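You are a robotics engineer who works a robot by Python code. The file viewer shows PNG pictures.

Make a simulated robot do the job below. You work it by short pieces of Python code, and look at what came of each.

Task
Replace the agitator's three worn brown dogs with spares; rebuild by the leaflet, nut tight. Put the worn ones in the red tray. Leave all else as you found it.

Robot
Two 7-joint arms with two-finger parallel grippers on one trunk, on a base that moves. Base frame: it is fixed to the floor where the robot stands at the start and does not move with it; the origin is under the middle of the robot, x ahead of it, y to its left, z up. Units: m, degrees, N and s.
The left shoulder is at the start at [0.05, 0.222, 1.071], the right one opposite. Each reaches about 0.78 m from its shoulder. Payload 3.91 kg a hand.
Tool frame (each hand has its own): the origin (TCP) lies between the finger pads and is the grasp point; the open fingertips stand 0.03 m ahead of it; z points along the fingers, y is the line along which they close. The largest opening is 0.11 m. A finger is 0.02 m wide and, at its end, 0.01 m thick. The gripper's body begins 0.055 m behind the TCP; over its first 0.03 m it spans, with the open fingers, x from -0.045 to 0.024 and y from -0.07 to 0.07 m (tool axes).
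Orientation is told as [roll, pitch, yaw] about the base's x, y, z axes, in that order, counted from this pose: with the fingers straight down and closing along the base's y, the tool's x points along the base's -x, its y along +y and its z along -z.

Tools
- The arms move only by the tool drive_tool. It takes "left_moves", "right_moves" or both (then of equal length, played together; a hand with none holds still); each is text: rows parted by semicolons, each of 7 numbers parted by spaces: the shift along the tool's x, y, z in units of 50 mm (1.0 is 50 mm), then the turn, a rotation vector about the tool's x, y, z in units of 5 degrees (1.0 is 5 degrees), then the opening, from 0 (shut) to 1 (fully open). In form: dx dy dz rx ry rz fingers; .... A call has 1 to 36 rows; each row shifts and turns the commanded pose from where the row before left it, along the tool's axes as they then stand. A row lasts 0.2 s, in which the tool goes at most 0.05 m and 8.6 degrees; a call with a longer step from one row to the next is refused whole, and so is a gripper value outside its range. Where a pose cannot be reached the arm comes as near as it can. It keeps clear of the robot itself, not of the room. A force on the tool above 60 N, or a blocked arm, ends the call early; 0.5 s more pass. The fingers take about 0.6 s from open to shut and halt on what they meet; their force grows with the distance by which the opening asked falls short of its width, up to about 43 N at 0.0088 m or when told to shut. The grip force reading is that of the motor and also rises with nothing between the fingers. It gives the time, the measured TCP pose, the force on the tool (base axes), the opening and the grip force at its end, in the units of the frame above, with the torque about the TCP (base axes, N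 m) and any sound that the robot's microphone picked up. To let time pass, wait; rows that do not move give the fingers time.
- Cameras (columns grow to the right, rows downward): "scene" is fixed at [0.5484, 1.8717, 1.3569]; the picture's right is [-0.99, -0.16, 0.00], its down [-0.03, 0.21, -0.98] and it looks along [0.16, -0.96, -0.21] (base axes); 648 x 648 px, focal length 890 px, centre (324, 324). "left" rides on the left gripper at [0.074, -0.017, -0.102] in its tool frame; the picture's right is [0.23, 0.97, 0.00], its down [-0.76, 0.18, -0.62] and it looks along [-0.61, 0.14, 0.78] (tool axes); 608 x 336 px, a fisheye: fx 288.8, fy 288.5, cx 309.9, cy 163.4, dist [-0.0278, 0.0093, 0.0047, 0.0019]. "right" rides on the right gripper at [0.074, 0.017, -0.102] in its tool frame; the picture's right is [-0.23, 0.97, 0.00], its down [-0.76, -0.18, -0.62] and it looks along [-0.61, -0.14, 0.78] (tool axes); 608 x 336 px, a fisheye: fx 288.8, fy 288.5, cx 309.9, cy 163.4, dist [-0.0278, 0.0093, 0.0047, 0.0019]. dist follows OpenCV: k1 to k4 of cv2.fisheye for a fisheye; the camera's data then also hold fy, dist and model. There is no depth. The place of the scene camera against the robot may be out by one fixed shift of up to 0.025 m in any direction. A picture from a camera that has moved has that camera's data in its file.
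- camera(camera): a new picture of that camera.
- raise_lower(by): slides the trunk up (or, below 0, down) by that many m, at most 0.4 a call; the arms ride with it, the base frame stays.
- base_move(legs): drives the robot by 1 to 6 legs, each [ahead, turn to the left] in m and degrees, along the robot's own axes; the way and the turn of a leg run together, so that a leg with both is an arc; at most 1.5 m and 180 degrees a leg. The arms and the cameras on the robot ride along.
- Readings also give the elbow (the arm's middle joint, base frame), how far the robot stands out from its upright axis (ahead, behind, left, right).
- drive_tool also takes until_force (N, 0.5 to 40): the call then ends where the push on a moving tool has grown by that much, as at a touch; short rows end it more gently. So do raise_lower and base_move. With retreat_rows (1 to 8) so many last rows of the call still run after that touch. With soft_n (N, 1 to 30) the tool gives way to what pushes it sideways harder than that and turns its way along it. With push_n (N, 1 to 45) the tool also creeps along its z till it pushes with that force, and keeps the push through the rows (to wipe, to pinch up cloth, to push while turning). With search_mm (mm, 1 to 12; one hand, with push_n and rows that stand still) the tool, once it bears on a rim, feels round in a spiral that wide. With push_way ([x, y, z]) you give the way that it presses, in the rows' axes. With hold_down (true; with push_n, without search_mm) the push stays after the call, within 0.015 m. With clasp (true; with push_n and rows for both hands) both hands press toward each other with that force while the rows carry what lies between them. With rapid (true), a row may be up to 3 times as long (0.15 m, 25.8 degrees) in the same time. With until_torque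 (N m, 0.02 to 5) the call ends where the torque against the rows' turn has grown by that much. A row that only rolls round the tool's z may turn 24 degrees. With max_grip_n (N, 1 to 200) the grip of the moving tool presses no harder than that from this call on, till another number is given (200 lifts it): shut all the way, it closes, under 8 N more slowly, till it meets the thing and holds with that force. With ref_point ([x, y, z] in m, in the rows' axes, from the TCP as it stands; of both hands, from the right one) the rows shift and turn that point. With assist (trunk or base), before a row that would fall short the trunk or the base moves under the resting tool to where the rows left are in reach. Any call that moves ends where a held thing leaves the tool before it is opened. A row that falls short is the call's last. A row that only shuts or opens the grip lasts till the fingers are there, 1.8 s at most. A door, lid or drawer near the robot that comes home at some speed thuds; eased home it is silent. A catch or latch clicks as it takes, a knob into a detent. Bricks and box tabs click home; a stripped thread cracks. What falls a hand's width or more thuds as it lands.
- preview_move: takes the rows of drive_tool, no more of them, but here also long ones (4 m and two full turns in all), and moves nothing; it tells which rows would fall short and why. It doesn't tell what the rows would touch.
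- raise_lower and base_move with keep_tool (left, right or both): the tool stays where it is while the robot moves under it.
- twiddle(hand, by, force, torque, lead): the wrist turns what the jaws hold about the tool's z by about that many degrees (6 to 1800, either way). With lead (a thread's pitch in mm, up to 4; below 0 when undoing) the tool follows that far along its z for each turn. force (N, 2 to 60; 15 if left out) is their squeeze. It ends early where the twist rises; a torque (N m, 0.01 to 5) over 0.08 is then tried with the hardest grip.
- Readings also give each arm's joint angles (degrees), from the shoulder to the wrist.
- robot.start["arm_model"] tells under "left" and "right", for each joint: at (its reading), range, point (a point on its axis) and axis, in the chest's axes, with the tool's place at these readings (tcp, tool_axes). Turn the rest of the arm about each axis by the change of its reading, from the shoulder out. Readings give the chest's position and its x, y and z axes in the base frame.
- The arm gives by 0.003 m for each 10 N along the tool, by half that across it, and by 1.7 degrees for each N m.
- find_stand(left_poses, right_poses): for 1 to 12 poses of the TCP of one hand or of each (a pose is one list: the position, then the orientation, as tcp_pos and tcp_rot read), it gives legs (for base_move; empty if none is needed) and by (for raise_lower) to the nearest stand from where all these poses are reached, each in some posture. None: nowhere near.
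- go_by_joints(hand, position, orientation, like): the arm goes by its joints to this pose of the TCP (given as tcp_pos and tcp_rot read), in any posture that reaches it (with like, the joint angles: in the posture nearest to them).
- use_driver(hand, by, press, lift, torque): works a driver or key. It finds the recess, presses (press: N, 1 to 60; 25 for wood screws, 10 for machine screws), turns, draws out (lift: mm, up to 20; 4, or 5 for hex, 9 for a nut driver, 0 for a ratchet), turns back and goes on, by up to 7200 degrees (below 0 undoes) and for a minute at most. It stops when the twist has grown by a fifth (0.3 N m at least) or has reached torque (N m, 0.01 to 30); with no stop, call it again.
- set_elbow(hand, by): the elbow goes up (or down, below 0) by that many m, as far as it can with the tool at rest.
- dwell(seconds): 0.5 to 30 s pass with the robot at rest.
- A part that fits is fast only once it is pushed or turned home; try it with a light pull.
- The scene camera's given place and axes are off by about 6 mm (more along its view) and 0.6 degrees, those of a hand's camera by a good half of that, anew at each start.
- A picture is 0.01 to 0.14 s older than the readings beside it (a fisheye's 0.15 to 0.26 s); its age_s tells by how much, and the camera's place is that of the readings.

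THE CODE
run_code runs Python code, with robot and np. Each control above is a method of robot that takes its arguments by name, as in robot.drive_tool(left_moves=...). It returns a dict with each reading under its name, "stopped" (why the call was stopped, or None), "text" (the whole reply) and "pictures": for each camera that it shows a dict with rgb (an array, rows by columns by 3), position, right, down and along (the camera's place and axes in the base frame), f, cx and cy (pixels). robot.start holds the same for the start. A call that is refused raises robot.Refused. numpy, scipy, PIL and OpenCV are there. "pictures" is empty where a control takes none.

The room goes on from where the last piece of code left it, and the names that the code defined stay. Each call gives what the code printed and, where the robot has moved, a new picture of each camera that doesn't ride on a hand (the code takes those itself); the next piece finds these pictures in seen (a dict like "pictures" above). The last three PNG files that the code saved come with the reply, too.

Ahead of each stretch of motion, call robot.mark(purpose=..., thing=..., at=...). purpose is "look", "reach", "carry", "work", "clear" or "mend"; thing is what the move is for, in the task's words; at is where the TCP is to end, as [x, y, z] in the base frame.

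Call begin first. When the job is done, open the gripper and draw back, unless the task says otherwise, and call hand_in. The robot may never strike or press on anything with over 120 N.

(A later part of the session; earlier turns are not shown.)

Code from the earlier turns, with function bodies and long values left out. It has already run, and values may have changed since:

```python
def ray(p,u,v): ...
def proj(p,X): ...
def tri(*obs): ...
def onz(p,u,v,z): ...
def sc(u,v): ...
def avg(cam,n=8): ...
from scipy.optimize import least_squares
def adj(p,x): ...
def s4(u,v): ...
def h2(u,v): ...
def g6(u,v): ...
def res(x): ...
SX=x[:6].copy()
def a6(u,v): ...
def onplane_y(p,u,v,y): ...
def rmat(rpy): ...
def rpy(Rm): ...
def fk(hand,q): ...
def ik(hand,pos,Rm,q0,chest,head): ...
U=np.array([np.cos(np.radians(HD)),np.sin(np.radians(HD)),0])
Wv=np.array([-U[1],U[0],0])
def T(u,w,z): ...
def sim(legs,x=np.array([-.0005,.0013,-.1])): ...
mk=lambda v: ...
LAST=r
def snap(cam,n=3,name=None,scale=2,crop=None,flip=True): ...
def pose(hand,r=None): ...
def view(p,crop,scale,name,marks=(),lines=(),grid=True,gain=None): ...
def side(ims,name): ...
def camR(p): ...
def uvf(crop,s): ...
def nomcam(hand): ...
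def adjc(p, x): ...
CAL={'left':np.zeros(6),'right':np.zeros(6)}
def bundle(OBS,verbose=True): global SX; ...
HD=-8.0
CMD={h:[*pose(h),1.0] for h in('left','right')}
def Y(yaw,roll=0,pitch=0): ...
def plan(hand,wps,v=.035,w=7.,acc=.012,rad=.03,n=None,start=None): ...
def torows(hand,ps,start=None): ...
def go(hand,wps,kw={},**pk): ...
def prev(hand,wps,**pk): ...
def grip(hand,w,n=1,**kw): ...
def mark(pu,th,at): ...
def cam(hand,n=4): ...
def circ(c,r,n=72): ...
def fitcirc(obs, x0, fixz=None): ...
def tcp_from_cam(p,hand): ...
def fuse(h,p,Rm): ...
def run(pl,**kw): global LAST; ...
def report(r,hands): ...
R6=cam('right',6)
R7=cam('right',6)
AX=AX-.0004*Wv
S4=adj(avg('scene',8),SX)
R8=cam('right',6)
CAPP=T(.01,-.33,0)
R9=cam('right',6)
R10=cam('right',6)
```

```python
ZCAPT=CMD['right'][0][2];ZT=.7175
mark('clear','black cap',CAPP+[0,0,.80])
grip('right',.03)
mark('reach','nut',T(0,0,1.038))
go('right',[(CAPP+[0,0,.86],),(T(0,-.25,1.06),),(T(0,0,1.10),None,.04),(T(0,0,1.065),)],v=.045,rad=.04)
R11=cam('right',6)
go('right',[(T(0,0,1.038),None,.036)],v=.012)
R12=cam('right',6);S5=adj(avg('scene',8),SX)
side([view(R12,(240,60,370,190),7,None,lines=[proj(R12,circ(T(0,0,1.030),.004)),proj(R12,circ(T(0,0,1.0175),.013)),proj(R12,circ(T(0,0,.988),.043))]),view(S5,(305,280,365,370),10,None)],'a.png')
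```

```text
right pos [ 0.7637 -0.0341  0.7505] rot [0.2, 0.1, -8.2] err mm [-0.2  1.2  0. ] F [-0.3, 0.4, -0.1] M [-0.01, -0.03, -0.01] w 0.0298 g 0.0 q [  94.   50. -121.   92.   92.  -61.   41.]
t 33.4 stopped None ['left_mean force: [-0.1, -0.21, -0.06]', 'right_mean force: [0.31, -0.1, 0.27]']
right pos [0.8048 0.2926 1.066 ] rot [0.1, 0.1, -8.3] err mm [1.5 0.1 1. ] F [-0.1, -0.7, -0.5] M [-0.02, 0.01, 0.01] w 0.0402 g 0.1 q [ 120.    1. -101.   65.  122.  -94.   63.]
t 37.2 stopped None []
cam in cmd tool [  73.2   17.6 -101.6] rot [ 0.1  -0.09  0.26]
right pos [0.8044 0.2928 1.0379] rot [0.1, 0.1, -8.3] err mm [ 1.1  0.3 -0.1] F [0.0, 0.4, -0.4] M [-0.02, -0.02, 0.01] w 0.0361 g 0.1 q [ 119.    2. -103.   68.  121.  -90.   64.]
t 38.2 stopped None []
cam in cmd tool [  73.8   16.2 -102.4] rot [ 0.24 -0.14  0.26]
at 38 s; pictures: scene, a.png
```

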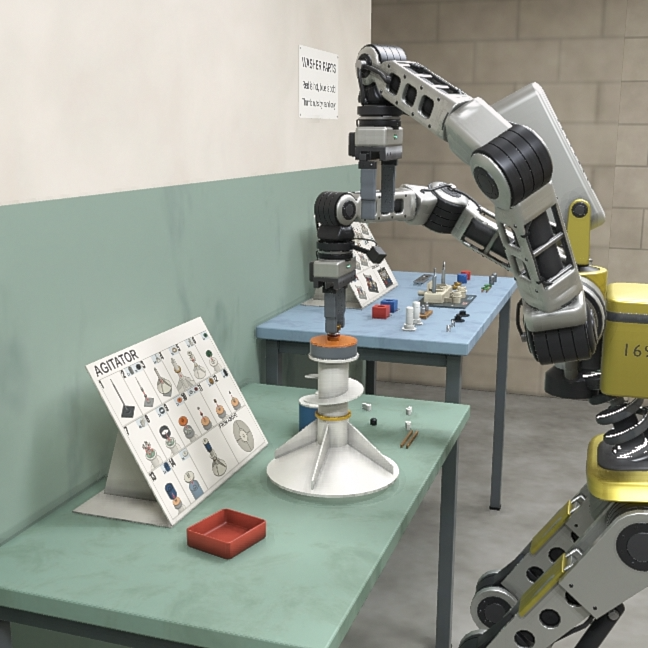

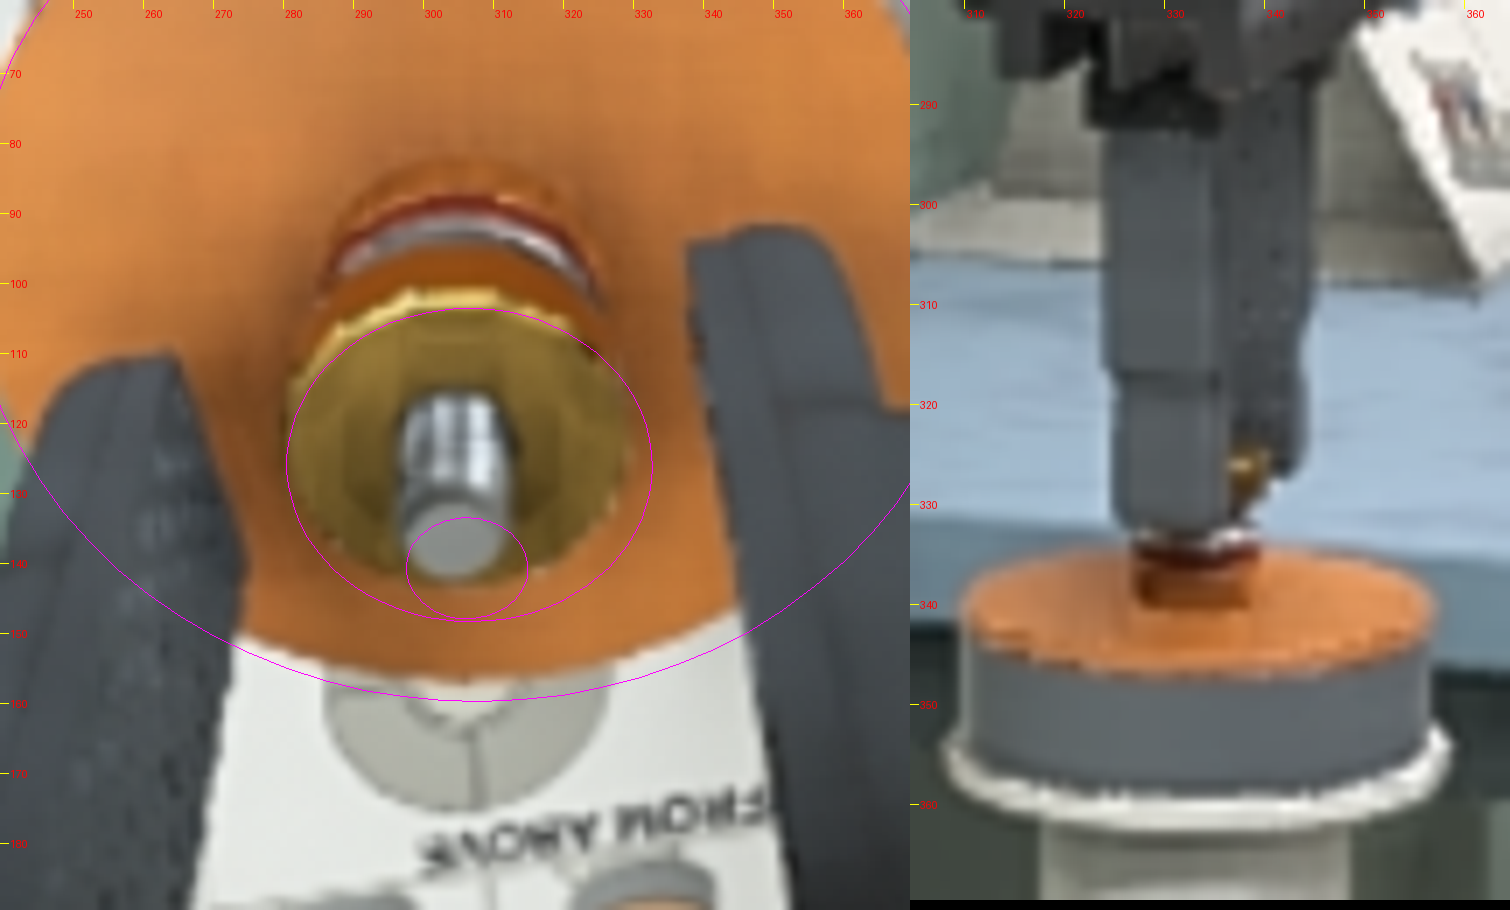

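```python
def toolcam(hand): return adjc(nomcam(hand),CAL[hand])
def camat(p,t,Rm):
    tc=toolcam(p['hand']);q=dict(p);q['position']=t+Rm@tc['position']
    for k in('right','down','along'):q[k]=Rm@tc[k]
    return q
def cc(p): return camat(p,p['cmd'][0],p['cmd'][1])
from scipy.ndimage import map_coordinates,gaussian_filter
def edgepts(p,c,r,chan,sign,angs=None,span=.003,minc=15):
    # sub-pixel edge along radial lines of a horizontal circle; chan: weights of rgb; sign=+1 if the value falls outward
    im=gaussian_filter(p['rgb'].astype(float)@np.array(chan,float),.5);out=[]
    for a in (np.radians(angs) if angs is not None else np.linspace(0,2*np.pi,72,endpoint=False)):
        rs=np.linspace(r-span,r+span,61);X=np.array(c)+np.outer(rs,[np.cos(a),np.sin(a),0]);uv=proj(p,X)
        if uv[:,1].min()<1:continue
        v=map_coordinates(im,[uv[:,1],uv[:,0]],order=3,mode='nearest');g=-sign*np.gradient(v);k=np.argmax(g)
        if 3<k<57 and sign*(v[max(k-12,0)]-v[min(k+12,60)])>minc: out.append(uv[k])
    return out
def fitc(obs,x0,fixz=None,fixr=None):
    def f(x):
        r=[]
        for p,uvs in obs:
            for uv in uvs: r.append((np.linalg.norm(onz(p,*uv,x[2])[:2]-x[:2])-x[3])*1000)
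        if fixz is not None:r.append((x[2]-fixz)*1e5)
        if fixr is not None:r.append((x[3]-fixr)*1e5)
        return r
    o=least_squares(f,x0,x_scale=.001,loss='cauchy',f_scale=.2);return o.x,round(float(np.median(abs(o.fun))),2),len(o.fun)
def uw(X): d=np.array(X[:3])-AX;return np.array([d@U*1000,d@Wv*1000,X[2]*1000]).round(2)
ob=[]
for n,p in dict(R6=R6,R7=R7,R8=R8,R11=R11,R12=R12).items():
    q=cc(p);e_=edgepts(q,T(0,0,.988),.043,[1,0,-1],1,minc=50);ob.append((q,e_))
    x,m,k=fitc([(q,e_)],[*AX[:2],.988,.043],fixz=.988);print(n,uw(x),x[3],m,k)
x,m,k=fitc(ob,[*AX[:2],.988,.043]);print(uw(x),x[3],m,k)
side([view(cc(R11),(230,10,380,170),5,None,marks=ob[3][1]),view(cc(R12),(220,10,390,170),5,None,marks=ob[4][1])],'a.png')
```

```text
R6 [  1.52  -1.57 988.  ] 0.043159129625149076 0.12 67
R7 [  1.66   0.01 988.  ] 0.04335191286761665 0.12 59
R8 [  1.44  -0.95 988.  ] 0.04335459720730845 0.11 56
R11 [ -0.44  -0.71 988.  ] 0.04244882204144165 0.08 64
R12 [ -1.23   0.04 988.  ] 0.04197626366195547 0.07 59
[ 13.21  -4.03 957.05] 0.0503257399269565 0.42 300
at 38 s; pictures: a.png
```

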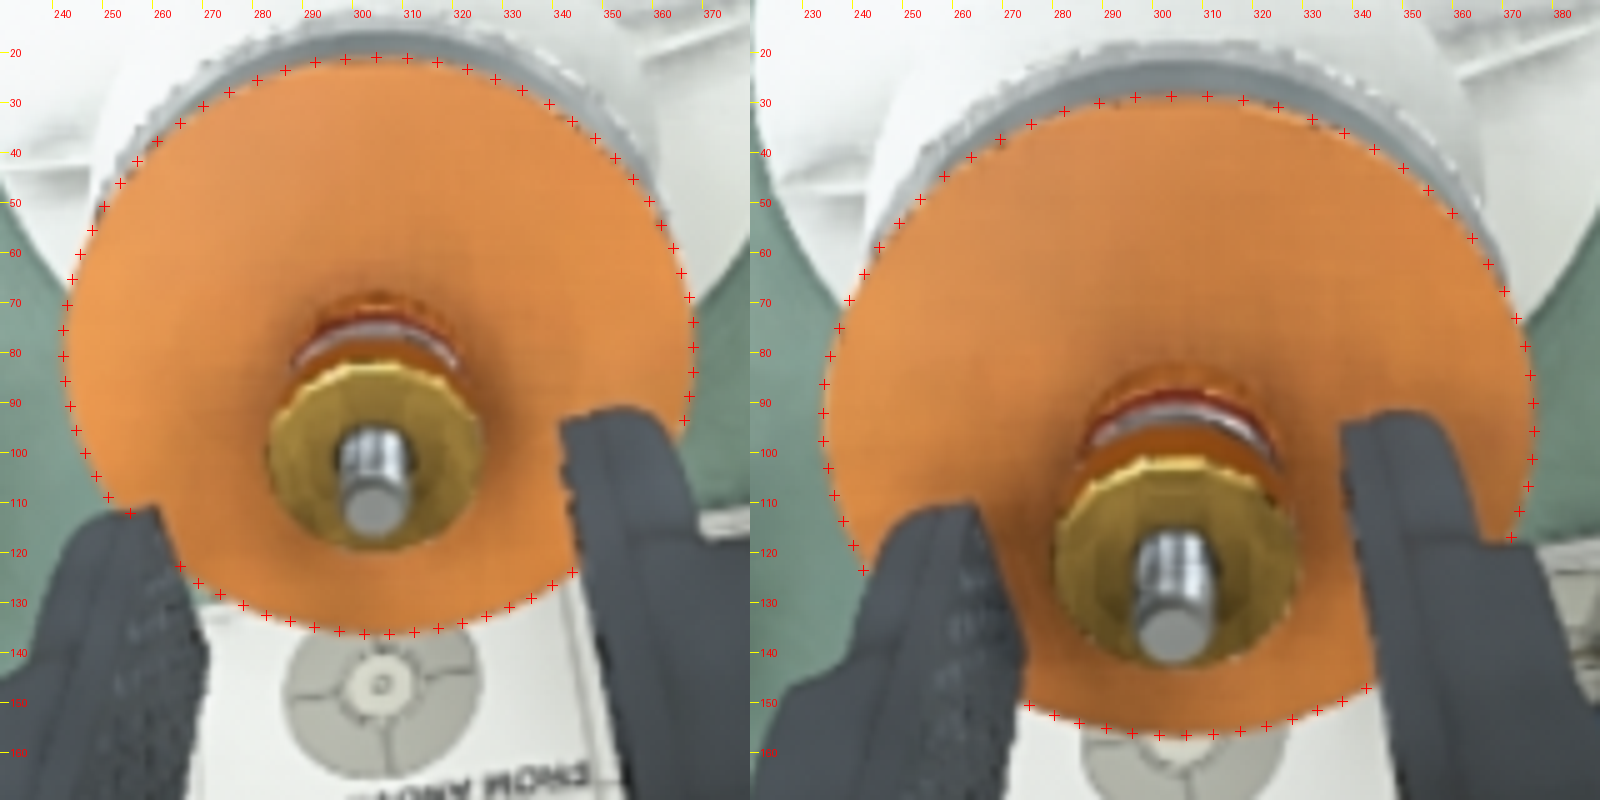

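```python
def settle():
    global LAST
    LAST=robot.dwell(seconds=.5);return LAST
def mf(h,r=None): 
    r=r or LAST;return r.get(h+'_mean force')
settle();report(LAST,['right'])
R13=cam('right',6)
q=cc(R13);e_=edgepts(q,T(0,0,.988),.043,[1,0,-1],1,minc=50);x,m,k=fitc([(q,e_)],[*AX[:2],.988,.043],fixz=.988);print(uw(x),x[3],m,k)
view(q,(240,60,370,190),7,'a.png',lines=[proj(q,circ(T(0,0,1.030),.004)),proj(q,circ(T(0,0,1.0175),.012)),proj(q,circ(T(0,0,.988),.043))])
view(q,(0,0,608,336),2.5,'b.png')
```

```text
right pos [0.8043 0.2929 1.0384] rot [0.2, 0.1, -8.3] err mm [1.  0.4 0.4] F [0.3, 0.5, -0.2] M [-0.03, 0.03, -0.01] w 0.0361 g 0.1 q [ 119.    2. -103.   68.  121.  -90.   64.]
t 38.7 stopped None ['left_mean force: [-0.25, -0.05, 0.11]', 'right_mean force: [0.08, -0.54, 0.01]']
cam in cmd tool [  73.9   16.2 -102.9] rot [ 0.2  -0.11  0.28]
[  1.86  -0.15 988.  ] 0.043223696917854194 0.11 59
at 39 s; pictures: scene, a.png, b.png
```

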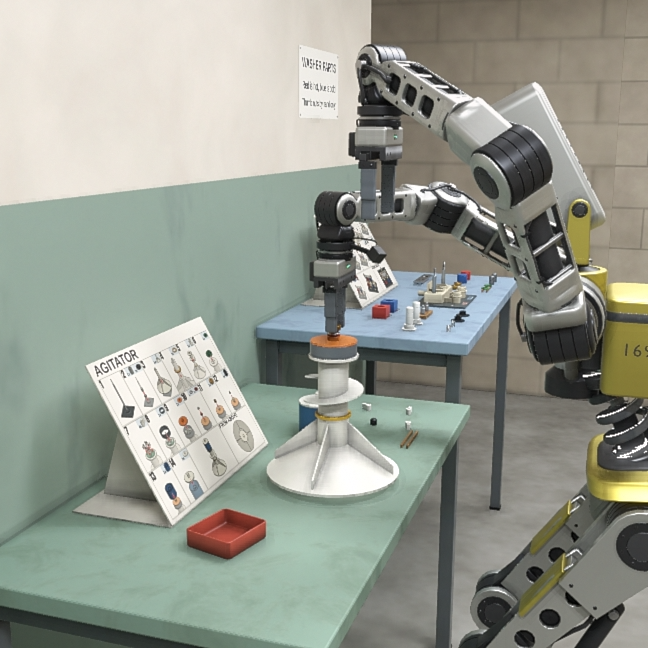

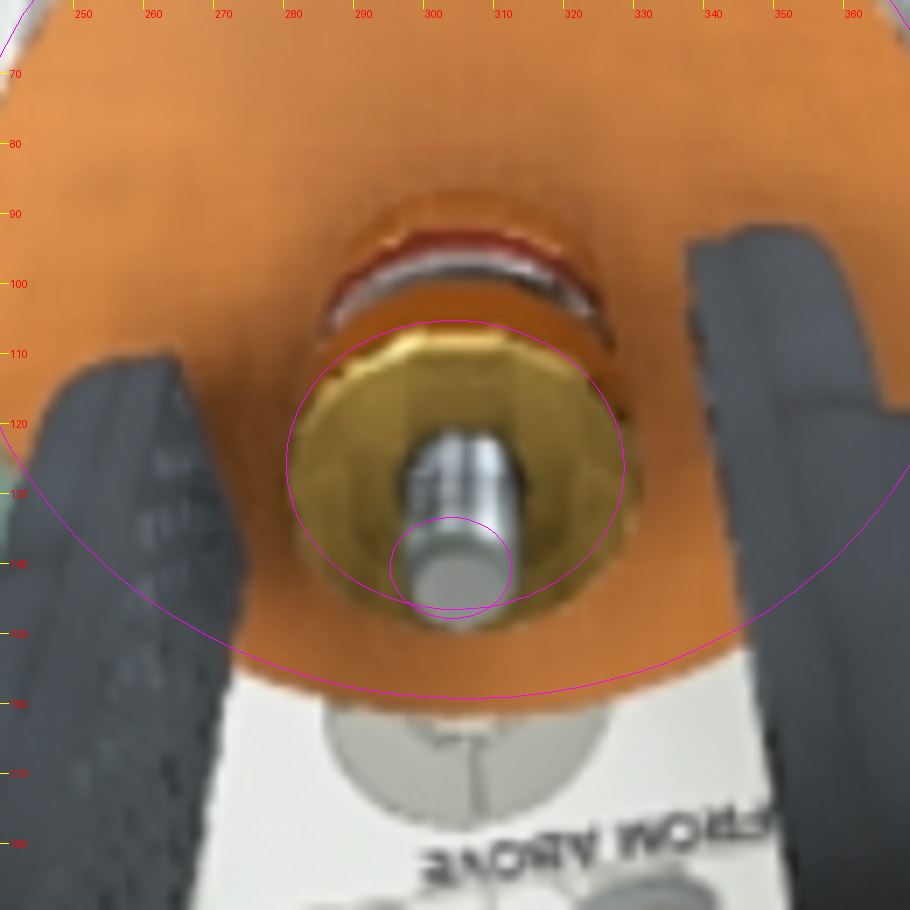

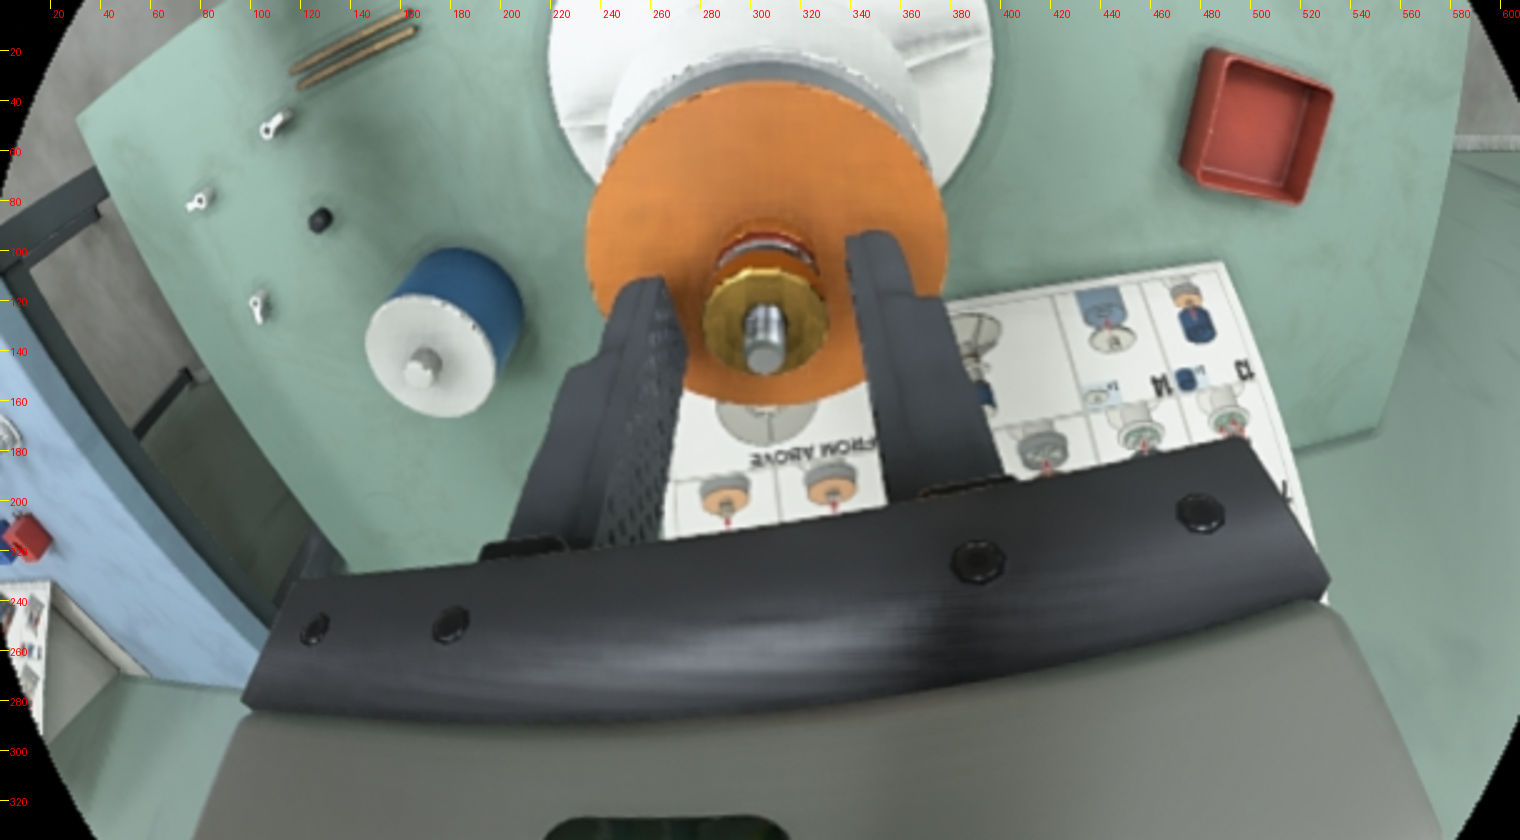

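```python
AXCAP=AX.copy();AXCUP=np.array([.8042,.2926,0])
AX=AX+.0017*U
def plan2(hand,wps,still=2,**pk):
    ps=plan(hand,wps,**pk);return ps+[ps[-1]]*still
def gos(hand,wps,kw={},**pk): return run({hand:plan2(hand,wps,**pk)},**kw)
mark('work','nut',T(0,0,1.04))
go('right',[(T(0,0,1.038),None,.032)])
r=robot.twiddle(hand='right',by=-720,force=30,torque=1.0,lead=-1.25);LAST=r;print(r['text'])
settle();S6=adj(avg('scene',8),SX);R14=cam('right',6)
side([view(R14,(240,60,370,190),7,None),view(S6,(305,280,365,370),10,None)],'a.png')
```

```text
right pos [0.8057 0.2923 1.0386] rot [0.2, 0.1, -8.3] err mm [0.7 0.  0.6] F [0.2, -0.1, 0.4] M [-0.02, -0.01, 0.02] w 0.0321 g 0.0 q [ 119.    2. -103.   68.  121.  -91.   64.]
t 39.3 stopped None []
time: 85.4
left_tcp_pos: [0.7048, 0.4981, 1.2686]
left_tcp_rot: [-0.1, -0.1, -7.6]
left_contact_force: [0.4, -0.2, -0.2]
left_mean force: [-0.04, -0.02, 0.29]
left_moment: [-0.02, 0.0, -0.02]
left_gripper_width: 0.1101
left_grasp_force: 0.0
left_joint angles: [-13.1, 146.5, 51.5, 79.4, 145.6, -114.9, 36.7]
left_elbow: [0.5153, 0.6697, 1.3205]
right_tcp_pos: [0.8057, 0.2922, 1.0412]
right_tcp_rot: [-0.5, -0.7, 171.9]
right_contact_force: [0.0, 0.2, 0.7]
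right_mean force: [-0.12, 0.07, 0.05]
right_moment: [0.02, 0.01, -0.01]
right_gripper_width: 0.0389
right_grasp_force: 0.2
right_joint angles: [95.2, -1.2, -64.5, 67.2, 85.5, -115.2, -110.9]
right_elbow: [0.6608, 0.0711, 1.1081]
trunk travel left (down, up): [-0.318, 0.165]
robot x, y, heading: [0.3492, 0.312, -7.8]
stands out: [0.56, 0.293, 0.448, 0.293]
chest position: [0.3463, 0.3136, 1.0728]
chest axes: [[0.9913, -0.1316, 0.0], [0.1316, 0.9913, 0.0], [0.0, 0.0, 1.0]]
fingers rolled: -720.0
strokes: 5
cam in cmd tool [ -75.2  -18.8 -102.8] rot [  -0.46  113.04 -139.94]
at 86 s; pictures: scene, a.png
```

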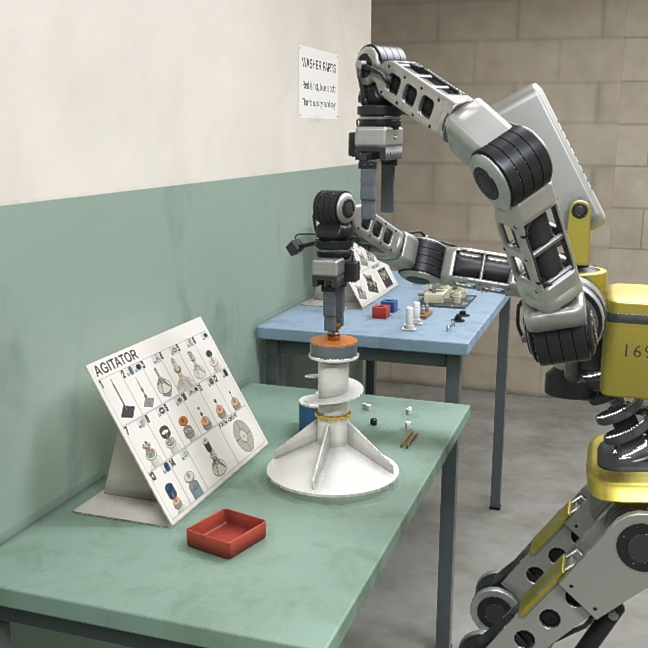

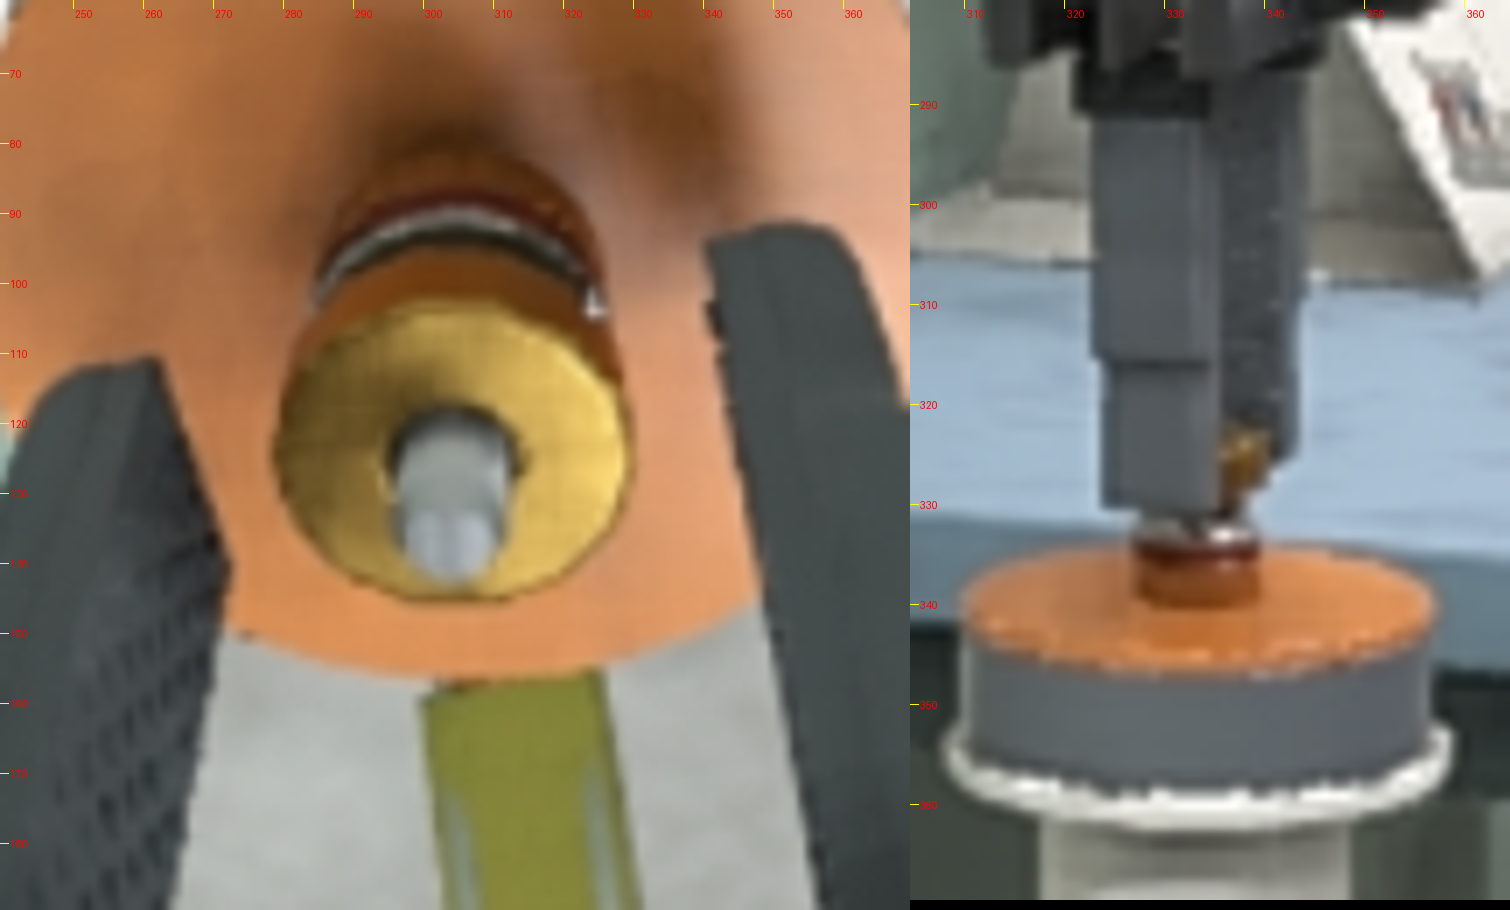

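```python
r=robot.twiddle(hand='right',by=-1440,force=20,lead=-1.25);LAST=r
print('\n'.join(l for l in r['text'].split('\n') if not l.startswith('left')))
settle();S7=adj(avg('scene',8),SX);R15=cam('right',6)
side([view(R15,(240,60,370,190),7,None),view(S7,(305,280,365,370),10,None)],'a.png')
```

```text
time: 152.0
right_tcp_pos: [0.8069, 0.2911, 1.051]
right_tcp_rot: [0.1, -0.4, -148.0]
right_contact_force: [-0.6, -0.1, -0.9]
right_moment: [-0.01, -0.02, 0.0]
right_gripper_width: 0.025
right_grasp_force: 21.0
right_joint angles: [100.8, -0.8, -70.1, 64.8, 91.9, -112.8, -151.6]
right_elbow: [0.6577, 0.0703, 1.1316]
trunk travel left (down, up): [-0.312, 0.17]
robot x, y, heading: [0.3492, 0.312, -7.8]
stands out: [0.553, 0.293, 0.446, 0.293]
chest position: [0.3478, 0.3136, 1.0671]
chest axes: [[0.9913, -0.1316, 0.0], [0.1316, 0.9913, 0.0], [0.0, 0.0, 1.0]]
fingers rolled: -940.0
strokes: 6
stopped: it has come off its thread and is still held
cam in cmd tool [ -68.7   35.  -113.1] rot [ -0.51 -87.8  109.32]
at 152 s; pictures: scene, a.png
```

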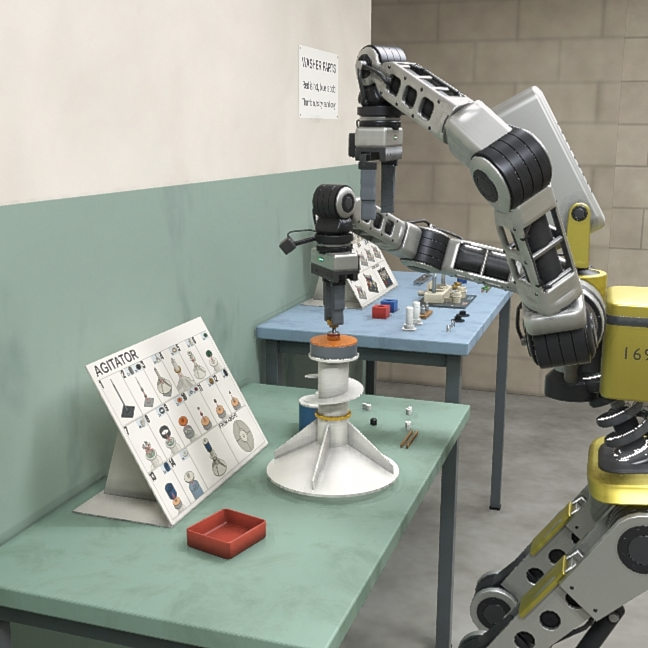

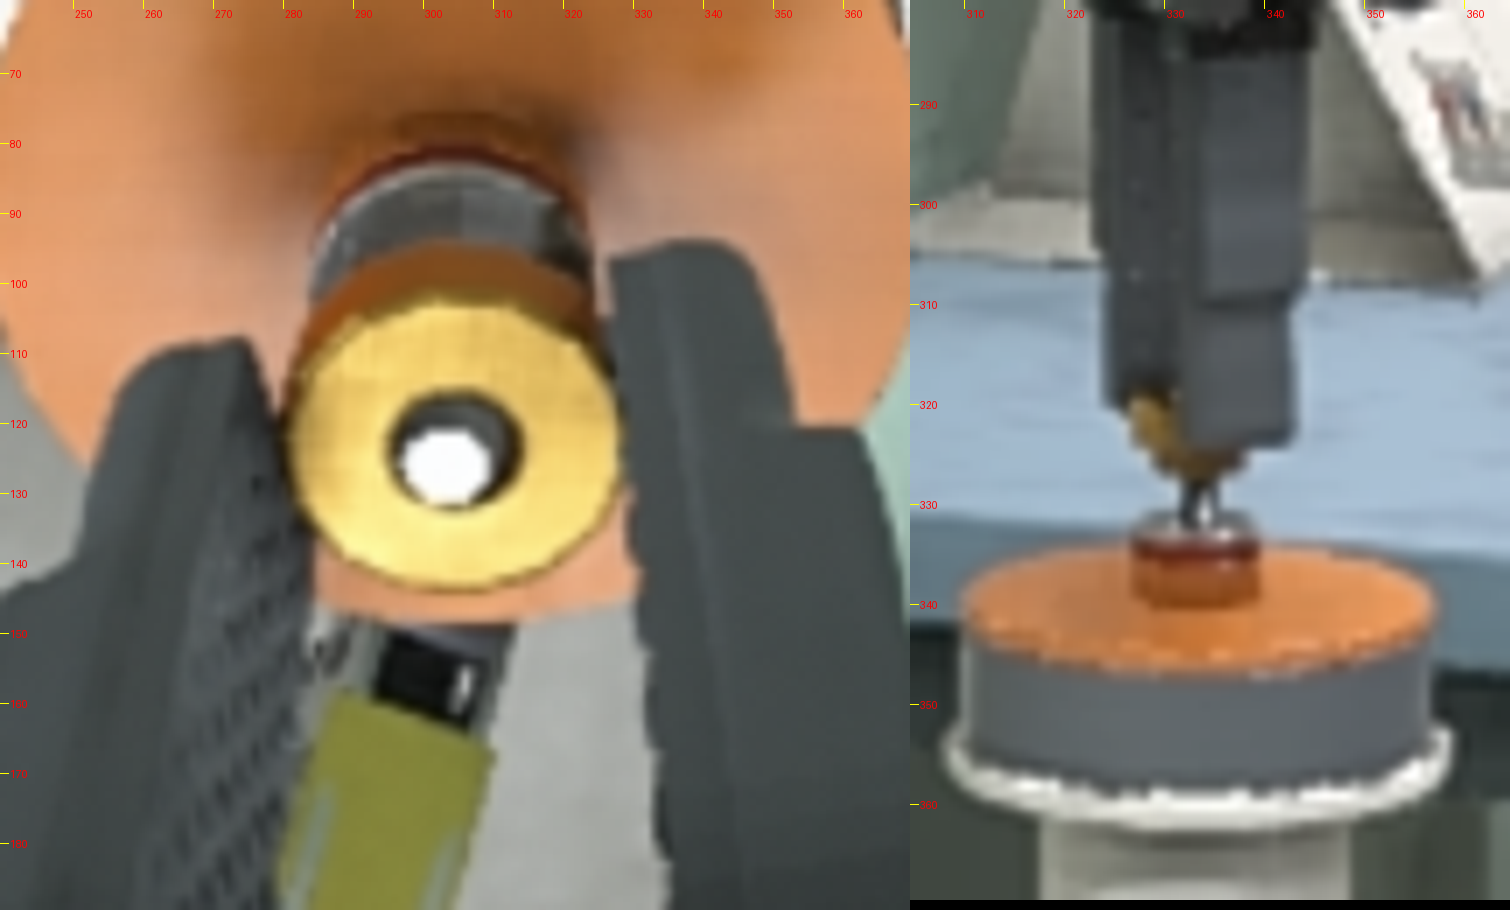

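```python
CMD['right']=[T(0,0,1.051),Y(-148),0.]
NUTP=T(.01,-.275,0)
mark('carry','nut',NUTP+[0,0,.754])
ps=plan('right',[(T(0,0,1.085),)],v=.012)
rest=plan('right',[(T(0,-.12,1.09),Y(140)),(T(.0,-.26,1.0),Y(60)),(NUTP+[0,0,.86],Y(5)),(NUTP+[0,0,.767],Y(HD))],v=.04,w=8.3,rad=.05,start=ps[-1])
print(len(ps),len(rest));print(robot.preview_move(right_moves=torows('right',(ps+rest)[1::2]))['text'])
```

```text
4 31
every row is in reach
at 152 s; pictures: scene
```

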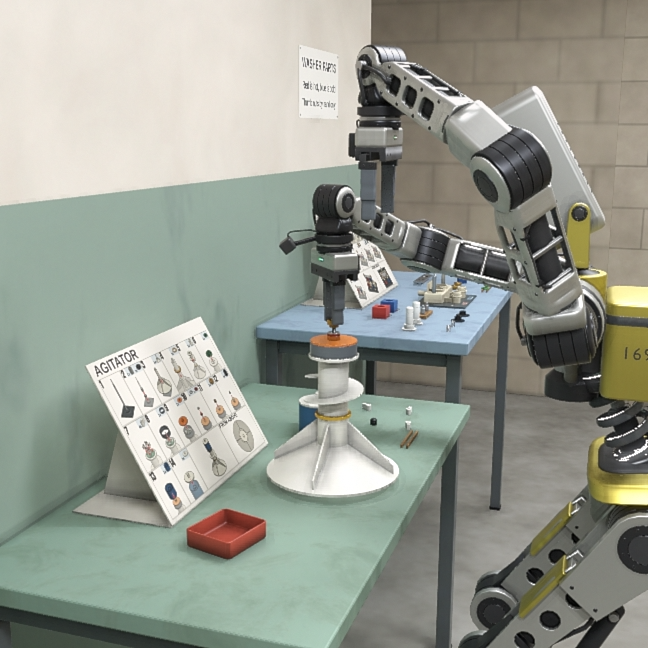

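```python
run({'right':ps+rest})
go('right',[(NUTP+[0,0,.745],)],v=.003,kw=dict(until_force=2.5))
R16=cam('right',6);L4=cam('left',8);S8=adj(avg('scene',10),SX)
view(R16,(0,0,608,336),2.5,'b.png')
side([view(L4,(135,50,205,120),11,None),view(S8,(305,305,365,365),13,None)],'a.png')
```

```text
right pos [0.7738 0.0172 0.7687] rot [-0.3, 0.3, -7.9] err mm [ 0.  -1.6  1.7] F [-0.8, 0.9, -0.3] M [0.03, -0.03, 0.0] w 0.0249 g 25.3 q [  98.   43. -123.   94.   94.  -62.   48.]
t 159.9 stopped None []
right pos [0.7709 0.0165 0.7587] rot [-0.3, 0.3, -7.8] err mm [-2.9 -2.3  0. ] F [-1.2, -0.4, 0.5] M [-0.01, -0.03, -0.01] w 0.0249 g 25.7 q [  97.   43. -123.   94.   94.  -62.   48.]
t 161.6 stopped stopped in row 6 (right hand): the force on the tool changed by as much as was asked; the commanded pose now lies on the row's line, as far along as the tool got []
cam in cmd tool [ 75.2  14.9 -99.5] rot [ 0.21 -0.28 -0.37]
cam in cmd tool [  72.8  -14.7 -101.8] rot [-0.01  0.05 -0.21]
at 162 s; pictures: scene, b.png, a.png
```

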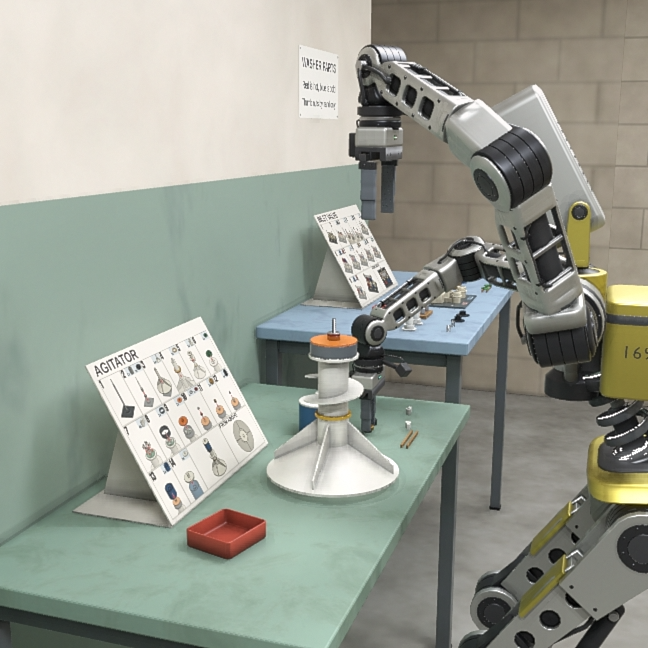

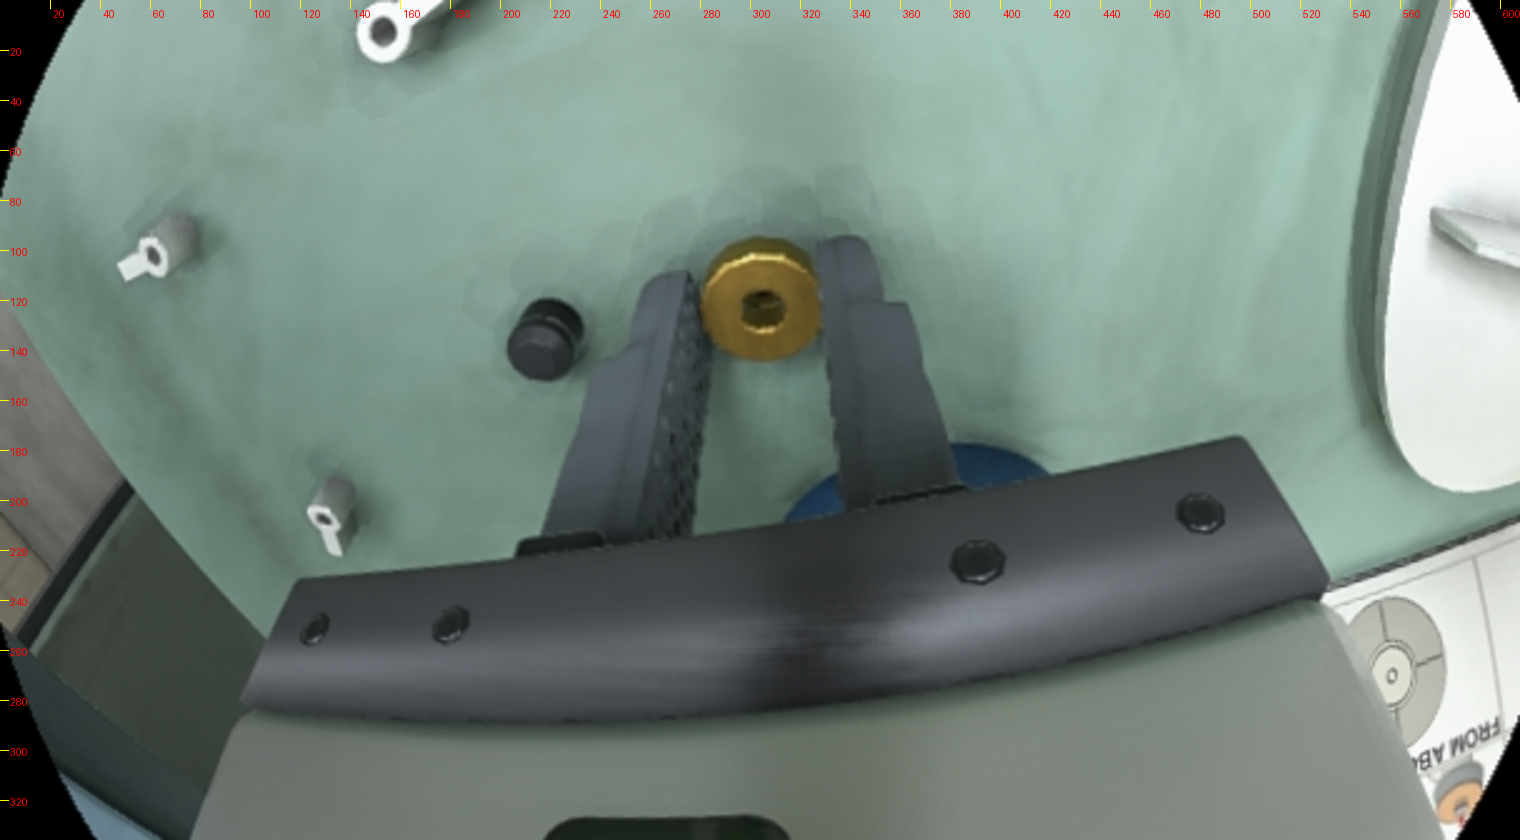

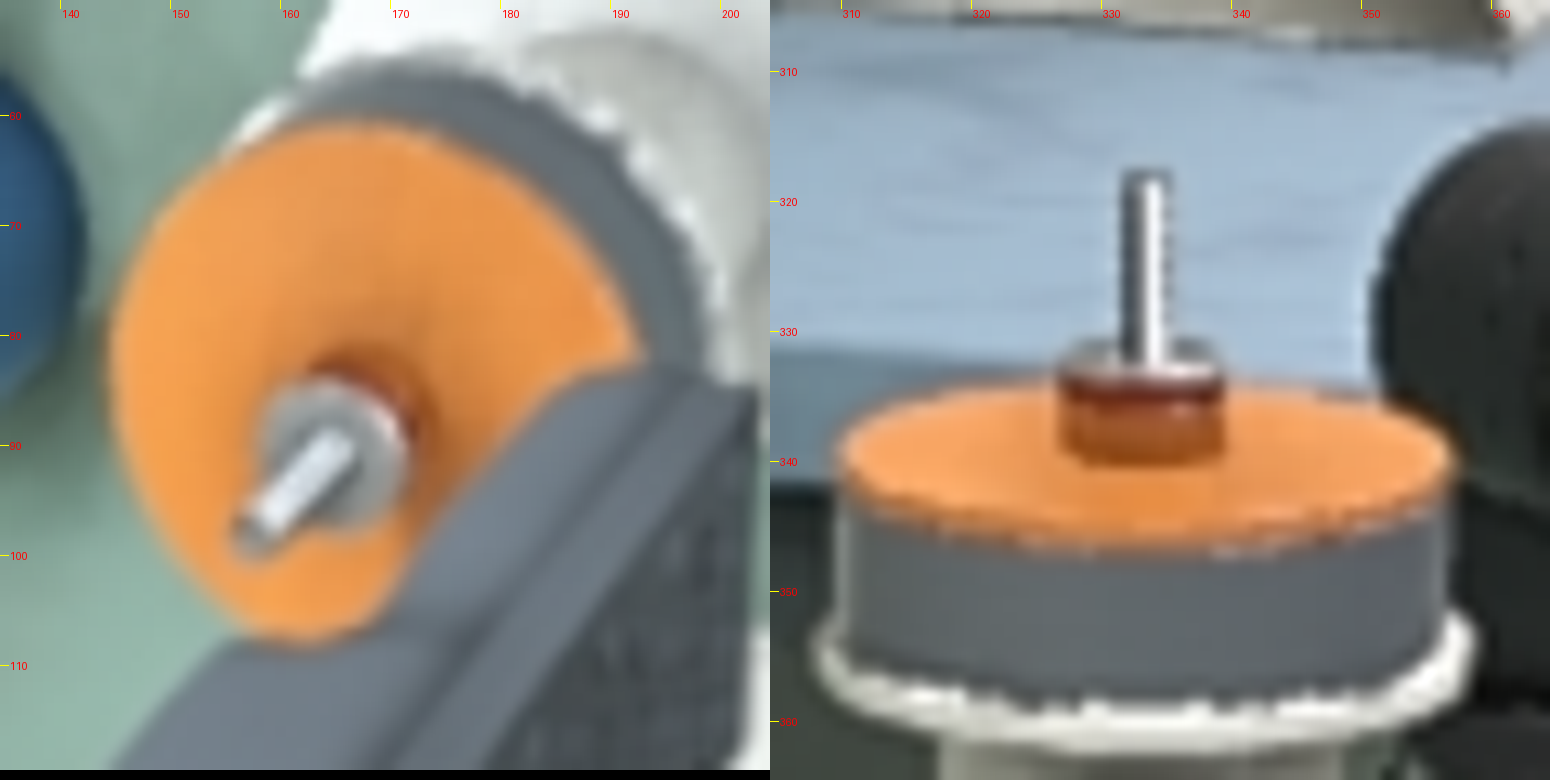

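```python
CMD['right'][0]=CMD['right'][0]+[-.002,-.0019,0];CMD['right'][1]=rmat([-.3,.3,-7.85])
NUTP=CMD['right'][0]*[1,1,0];ZNUTT=CMD['right'][0][2];print(NUTP,ZNUTT)
mark('clear','nut',NUTP+[0,0,.80])
grip('right',.038)
mark('reach','washer, seal and cover',T(0,0,1.02))
gos('right',[(NUTP+[0,0,.86],Y(HD)),(T(0,-.22,1.06),),(T(0,0,1.10),None,.04),(T(0,0,1.045),)],v=.045,rad=.04)
R17=cam('right',6);S9=adj(avg('scene',8),SX)
def coverfit(p,z=.988,c=None):
    q=cc(p);c=T(0,0,z) if c is None else c;e_=edgepts(q,c,.043,[1,0,-1],1,minc=50,span=.005);x,m,k=fitc([(q,e_)],[*c[:2],z,.043],fixz=z);print('fixz',uw(x),x[3],m,k)
    x2,m,k=fitc([(q,e_)],[*c[:2],z,.043],fixr=.0433);print('fixr',uw(x2),m,k);return x,x2
coverfit(R17);coverfit(R13);coverfit(R7)
q=cc(R17)
side([view(q,(240,50,370,180),7,None,lines=[proj(q,circ(T(0,0,1.030),.004)),proj(q,circ(T(0,0,1.001),.0118)),proj(q,circ(T(0,0,.988),.043))]),view(S9,(305,280,365,370),10,None)],'a.png')
```

```text
[0.7718 0.0169 0.    ] 0.7587
right pos [0.7709 0.0165 0.7587] rot [-0.4, 0.2, -8.1] err mm [-0.9 -0.4  0. ] F [-0.2, -0.5, -0.2] M [0.0, 0.02, -0.01] w 0.0379 g 0.0 q [  97.   43. -123.   94.   94.  -62.   49.]
t 162.1 stopped None ['left_mean force: [0.07, -0.22, 0.09]', 'right_mean force: [0.17, 0.28, -0.03]']
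right pos [0.8075 0.2927 1.0437] rot [-0.3, -0.1, -8.0] err mm [ 2.5  0.4 -1.3] F [-0.1, 0.5, 0.5] M [0.02, 0.04, -0.01] w 0.0388 g 0.0 q [ 120.    1. -103.   66.  122.  -92.   63.]
t 166.0 stopped None ['left_mean force: [-0.58, 0.12, -0.07]', 'right_mean force: [0.55, 0.37, -0.56]']
cam in cmd tool [  71.9   18.8 -101.1] rot [ 0.08 -0.23 -0.04]
fixz [ -0.61  -1.87 988.  ] 0.043673720630605525 0.09 61
fixr [ -1.22  -1.69 989.37] 0.09 61
fixz [  0.15  -0.12 988.  ] 0.043241124455609896 0.11 57
fixr [  0.24  -0.15 987.79] 0.11 57
fixz [ -0.02   0.01 988.  ] 0.04336782186852803 0.11 58
fixr [ -0.13   0.04 988.26] 0.11 58
at 166 s; pictures: scene, a.png
```

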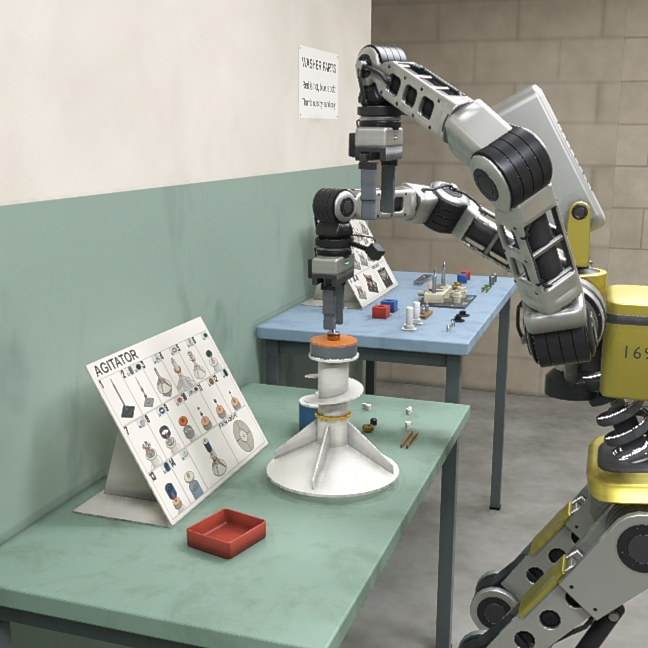

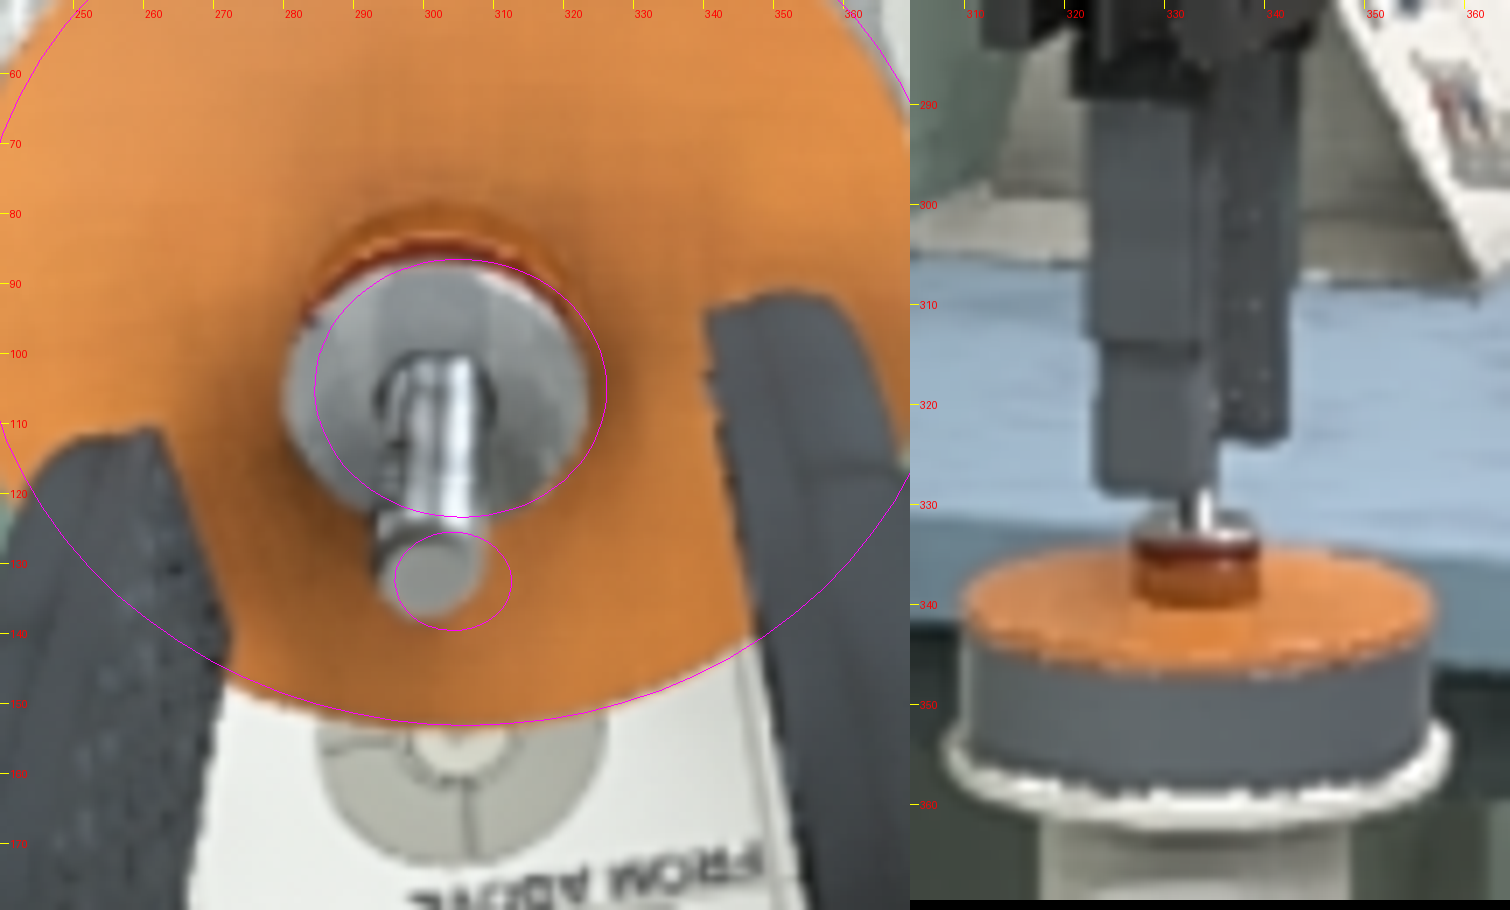

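```python
dl=.0012*U+.0017*Wv+[0,0,-.0014];CMD['right'][0]=CMD['right'][0]+dl;NUTP=NUTP+dl*[1,1,0];ZNUTT+=dl[2]
ZST=1.0197
go('right',[(T(0,0,ZST),None,.034)],v=.012)
grip('right',0,max_grip_n=40)
R18=cam('right',6);coverfit(R18)
mark('carry','washer, seal and cover',T(0,0,1.08))
gos('right',[(T(0,0,ZST+.008),)],v=.004,kw=dict(until_force=10))
R19=cam('right',6);S10=adj(avg('scene',8),SX);coverfit(R19,z=.996)
side([view(R18,(260,70,350,190),7,None),view(R19,(260,70,350,190),7,None),view(S10,(305,290,365,370),10,None)],'a.png')
```

```text
right pos [0.8069 0.2915 1.021 ] rot [-0.3, -0.2, -8.0] err mm [ 1.9 -0.8  1.3] F [0.7, 0.4, -0.2] M [-0.03, 0.0, 0.0] w 0.0388 g 0.1 q [ 119.    2. -105.   69.  122.  -88.   64.]
t 167.1 stopped None []
right pos [0.8067 0.2915 1.0211] rot [-0.2, -0.2, -7.9] err mm [ 1.7 -0.8  1.4] F [-0.1, 0.1, -0.2] M [-0.05, -0.03, -0.01] w 0.0232 g 43.1 q [ 119.    2. -105.   70.  122.  -88.   64.]
t 167.7 stopped None ['left_mean force: [0.13, -0.01, 0.1]', 'right_mean force: [0.06, 0.32, -0.06]']
cam in cmd tool [  73.8   16.5 -100.1] rot [ 0.03 -0.13 -0.01]
fixz [  0.24  -0.2  988.  ] 0.04351805049018595 0.09 58
fixr [ -0.12  -0.11 988.67] 0.09 58
right pos [0.8065 0.2915 1.0282] rot [-0.2, -0.2, -7.9] err mm [ 1.5 -0.8  0.5] F [0.2, 0.5, -1.0] M [0.0, -0.01, -0.01] w 0.0232 g 43.5 q [ 119.    2. -105.   69.  122.  -89.   63.]
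t 168.7 stopped None ['left_mean force: [-0.05, -0.46, 0.47]', 'right_mean force: [0.14, -0.04, 0.02]']
cam in cmd tool [  74.    16.3 -101. ] rot [-0.07 -0.02  0.01]
fixz [  0.22  -0.16 996.  ] 0.0435215521755198 0.11 58
fixr [ -0.15  -0.06 996.69] 0.11 58
at 169 s; pictures: scene, a.png
```

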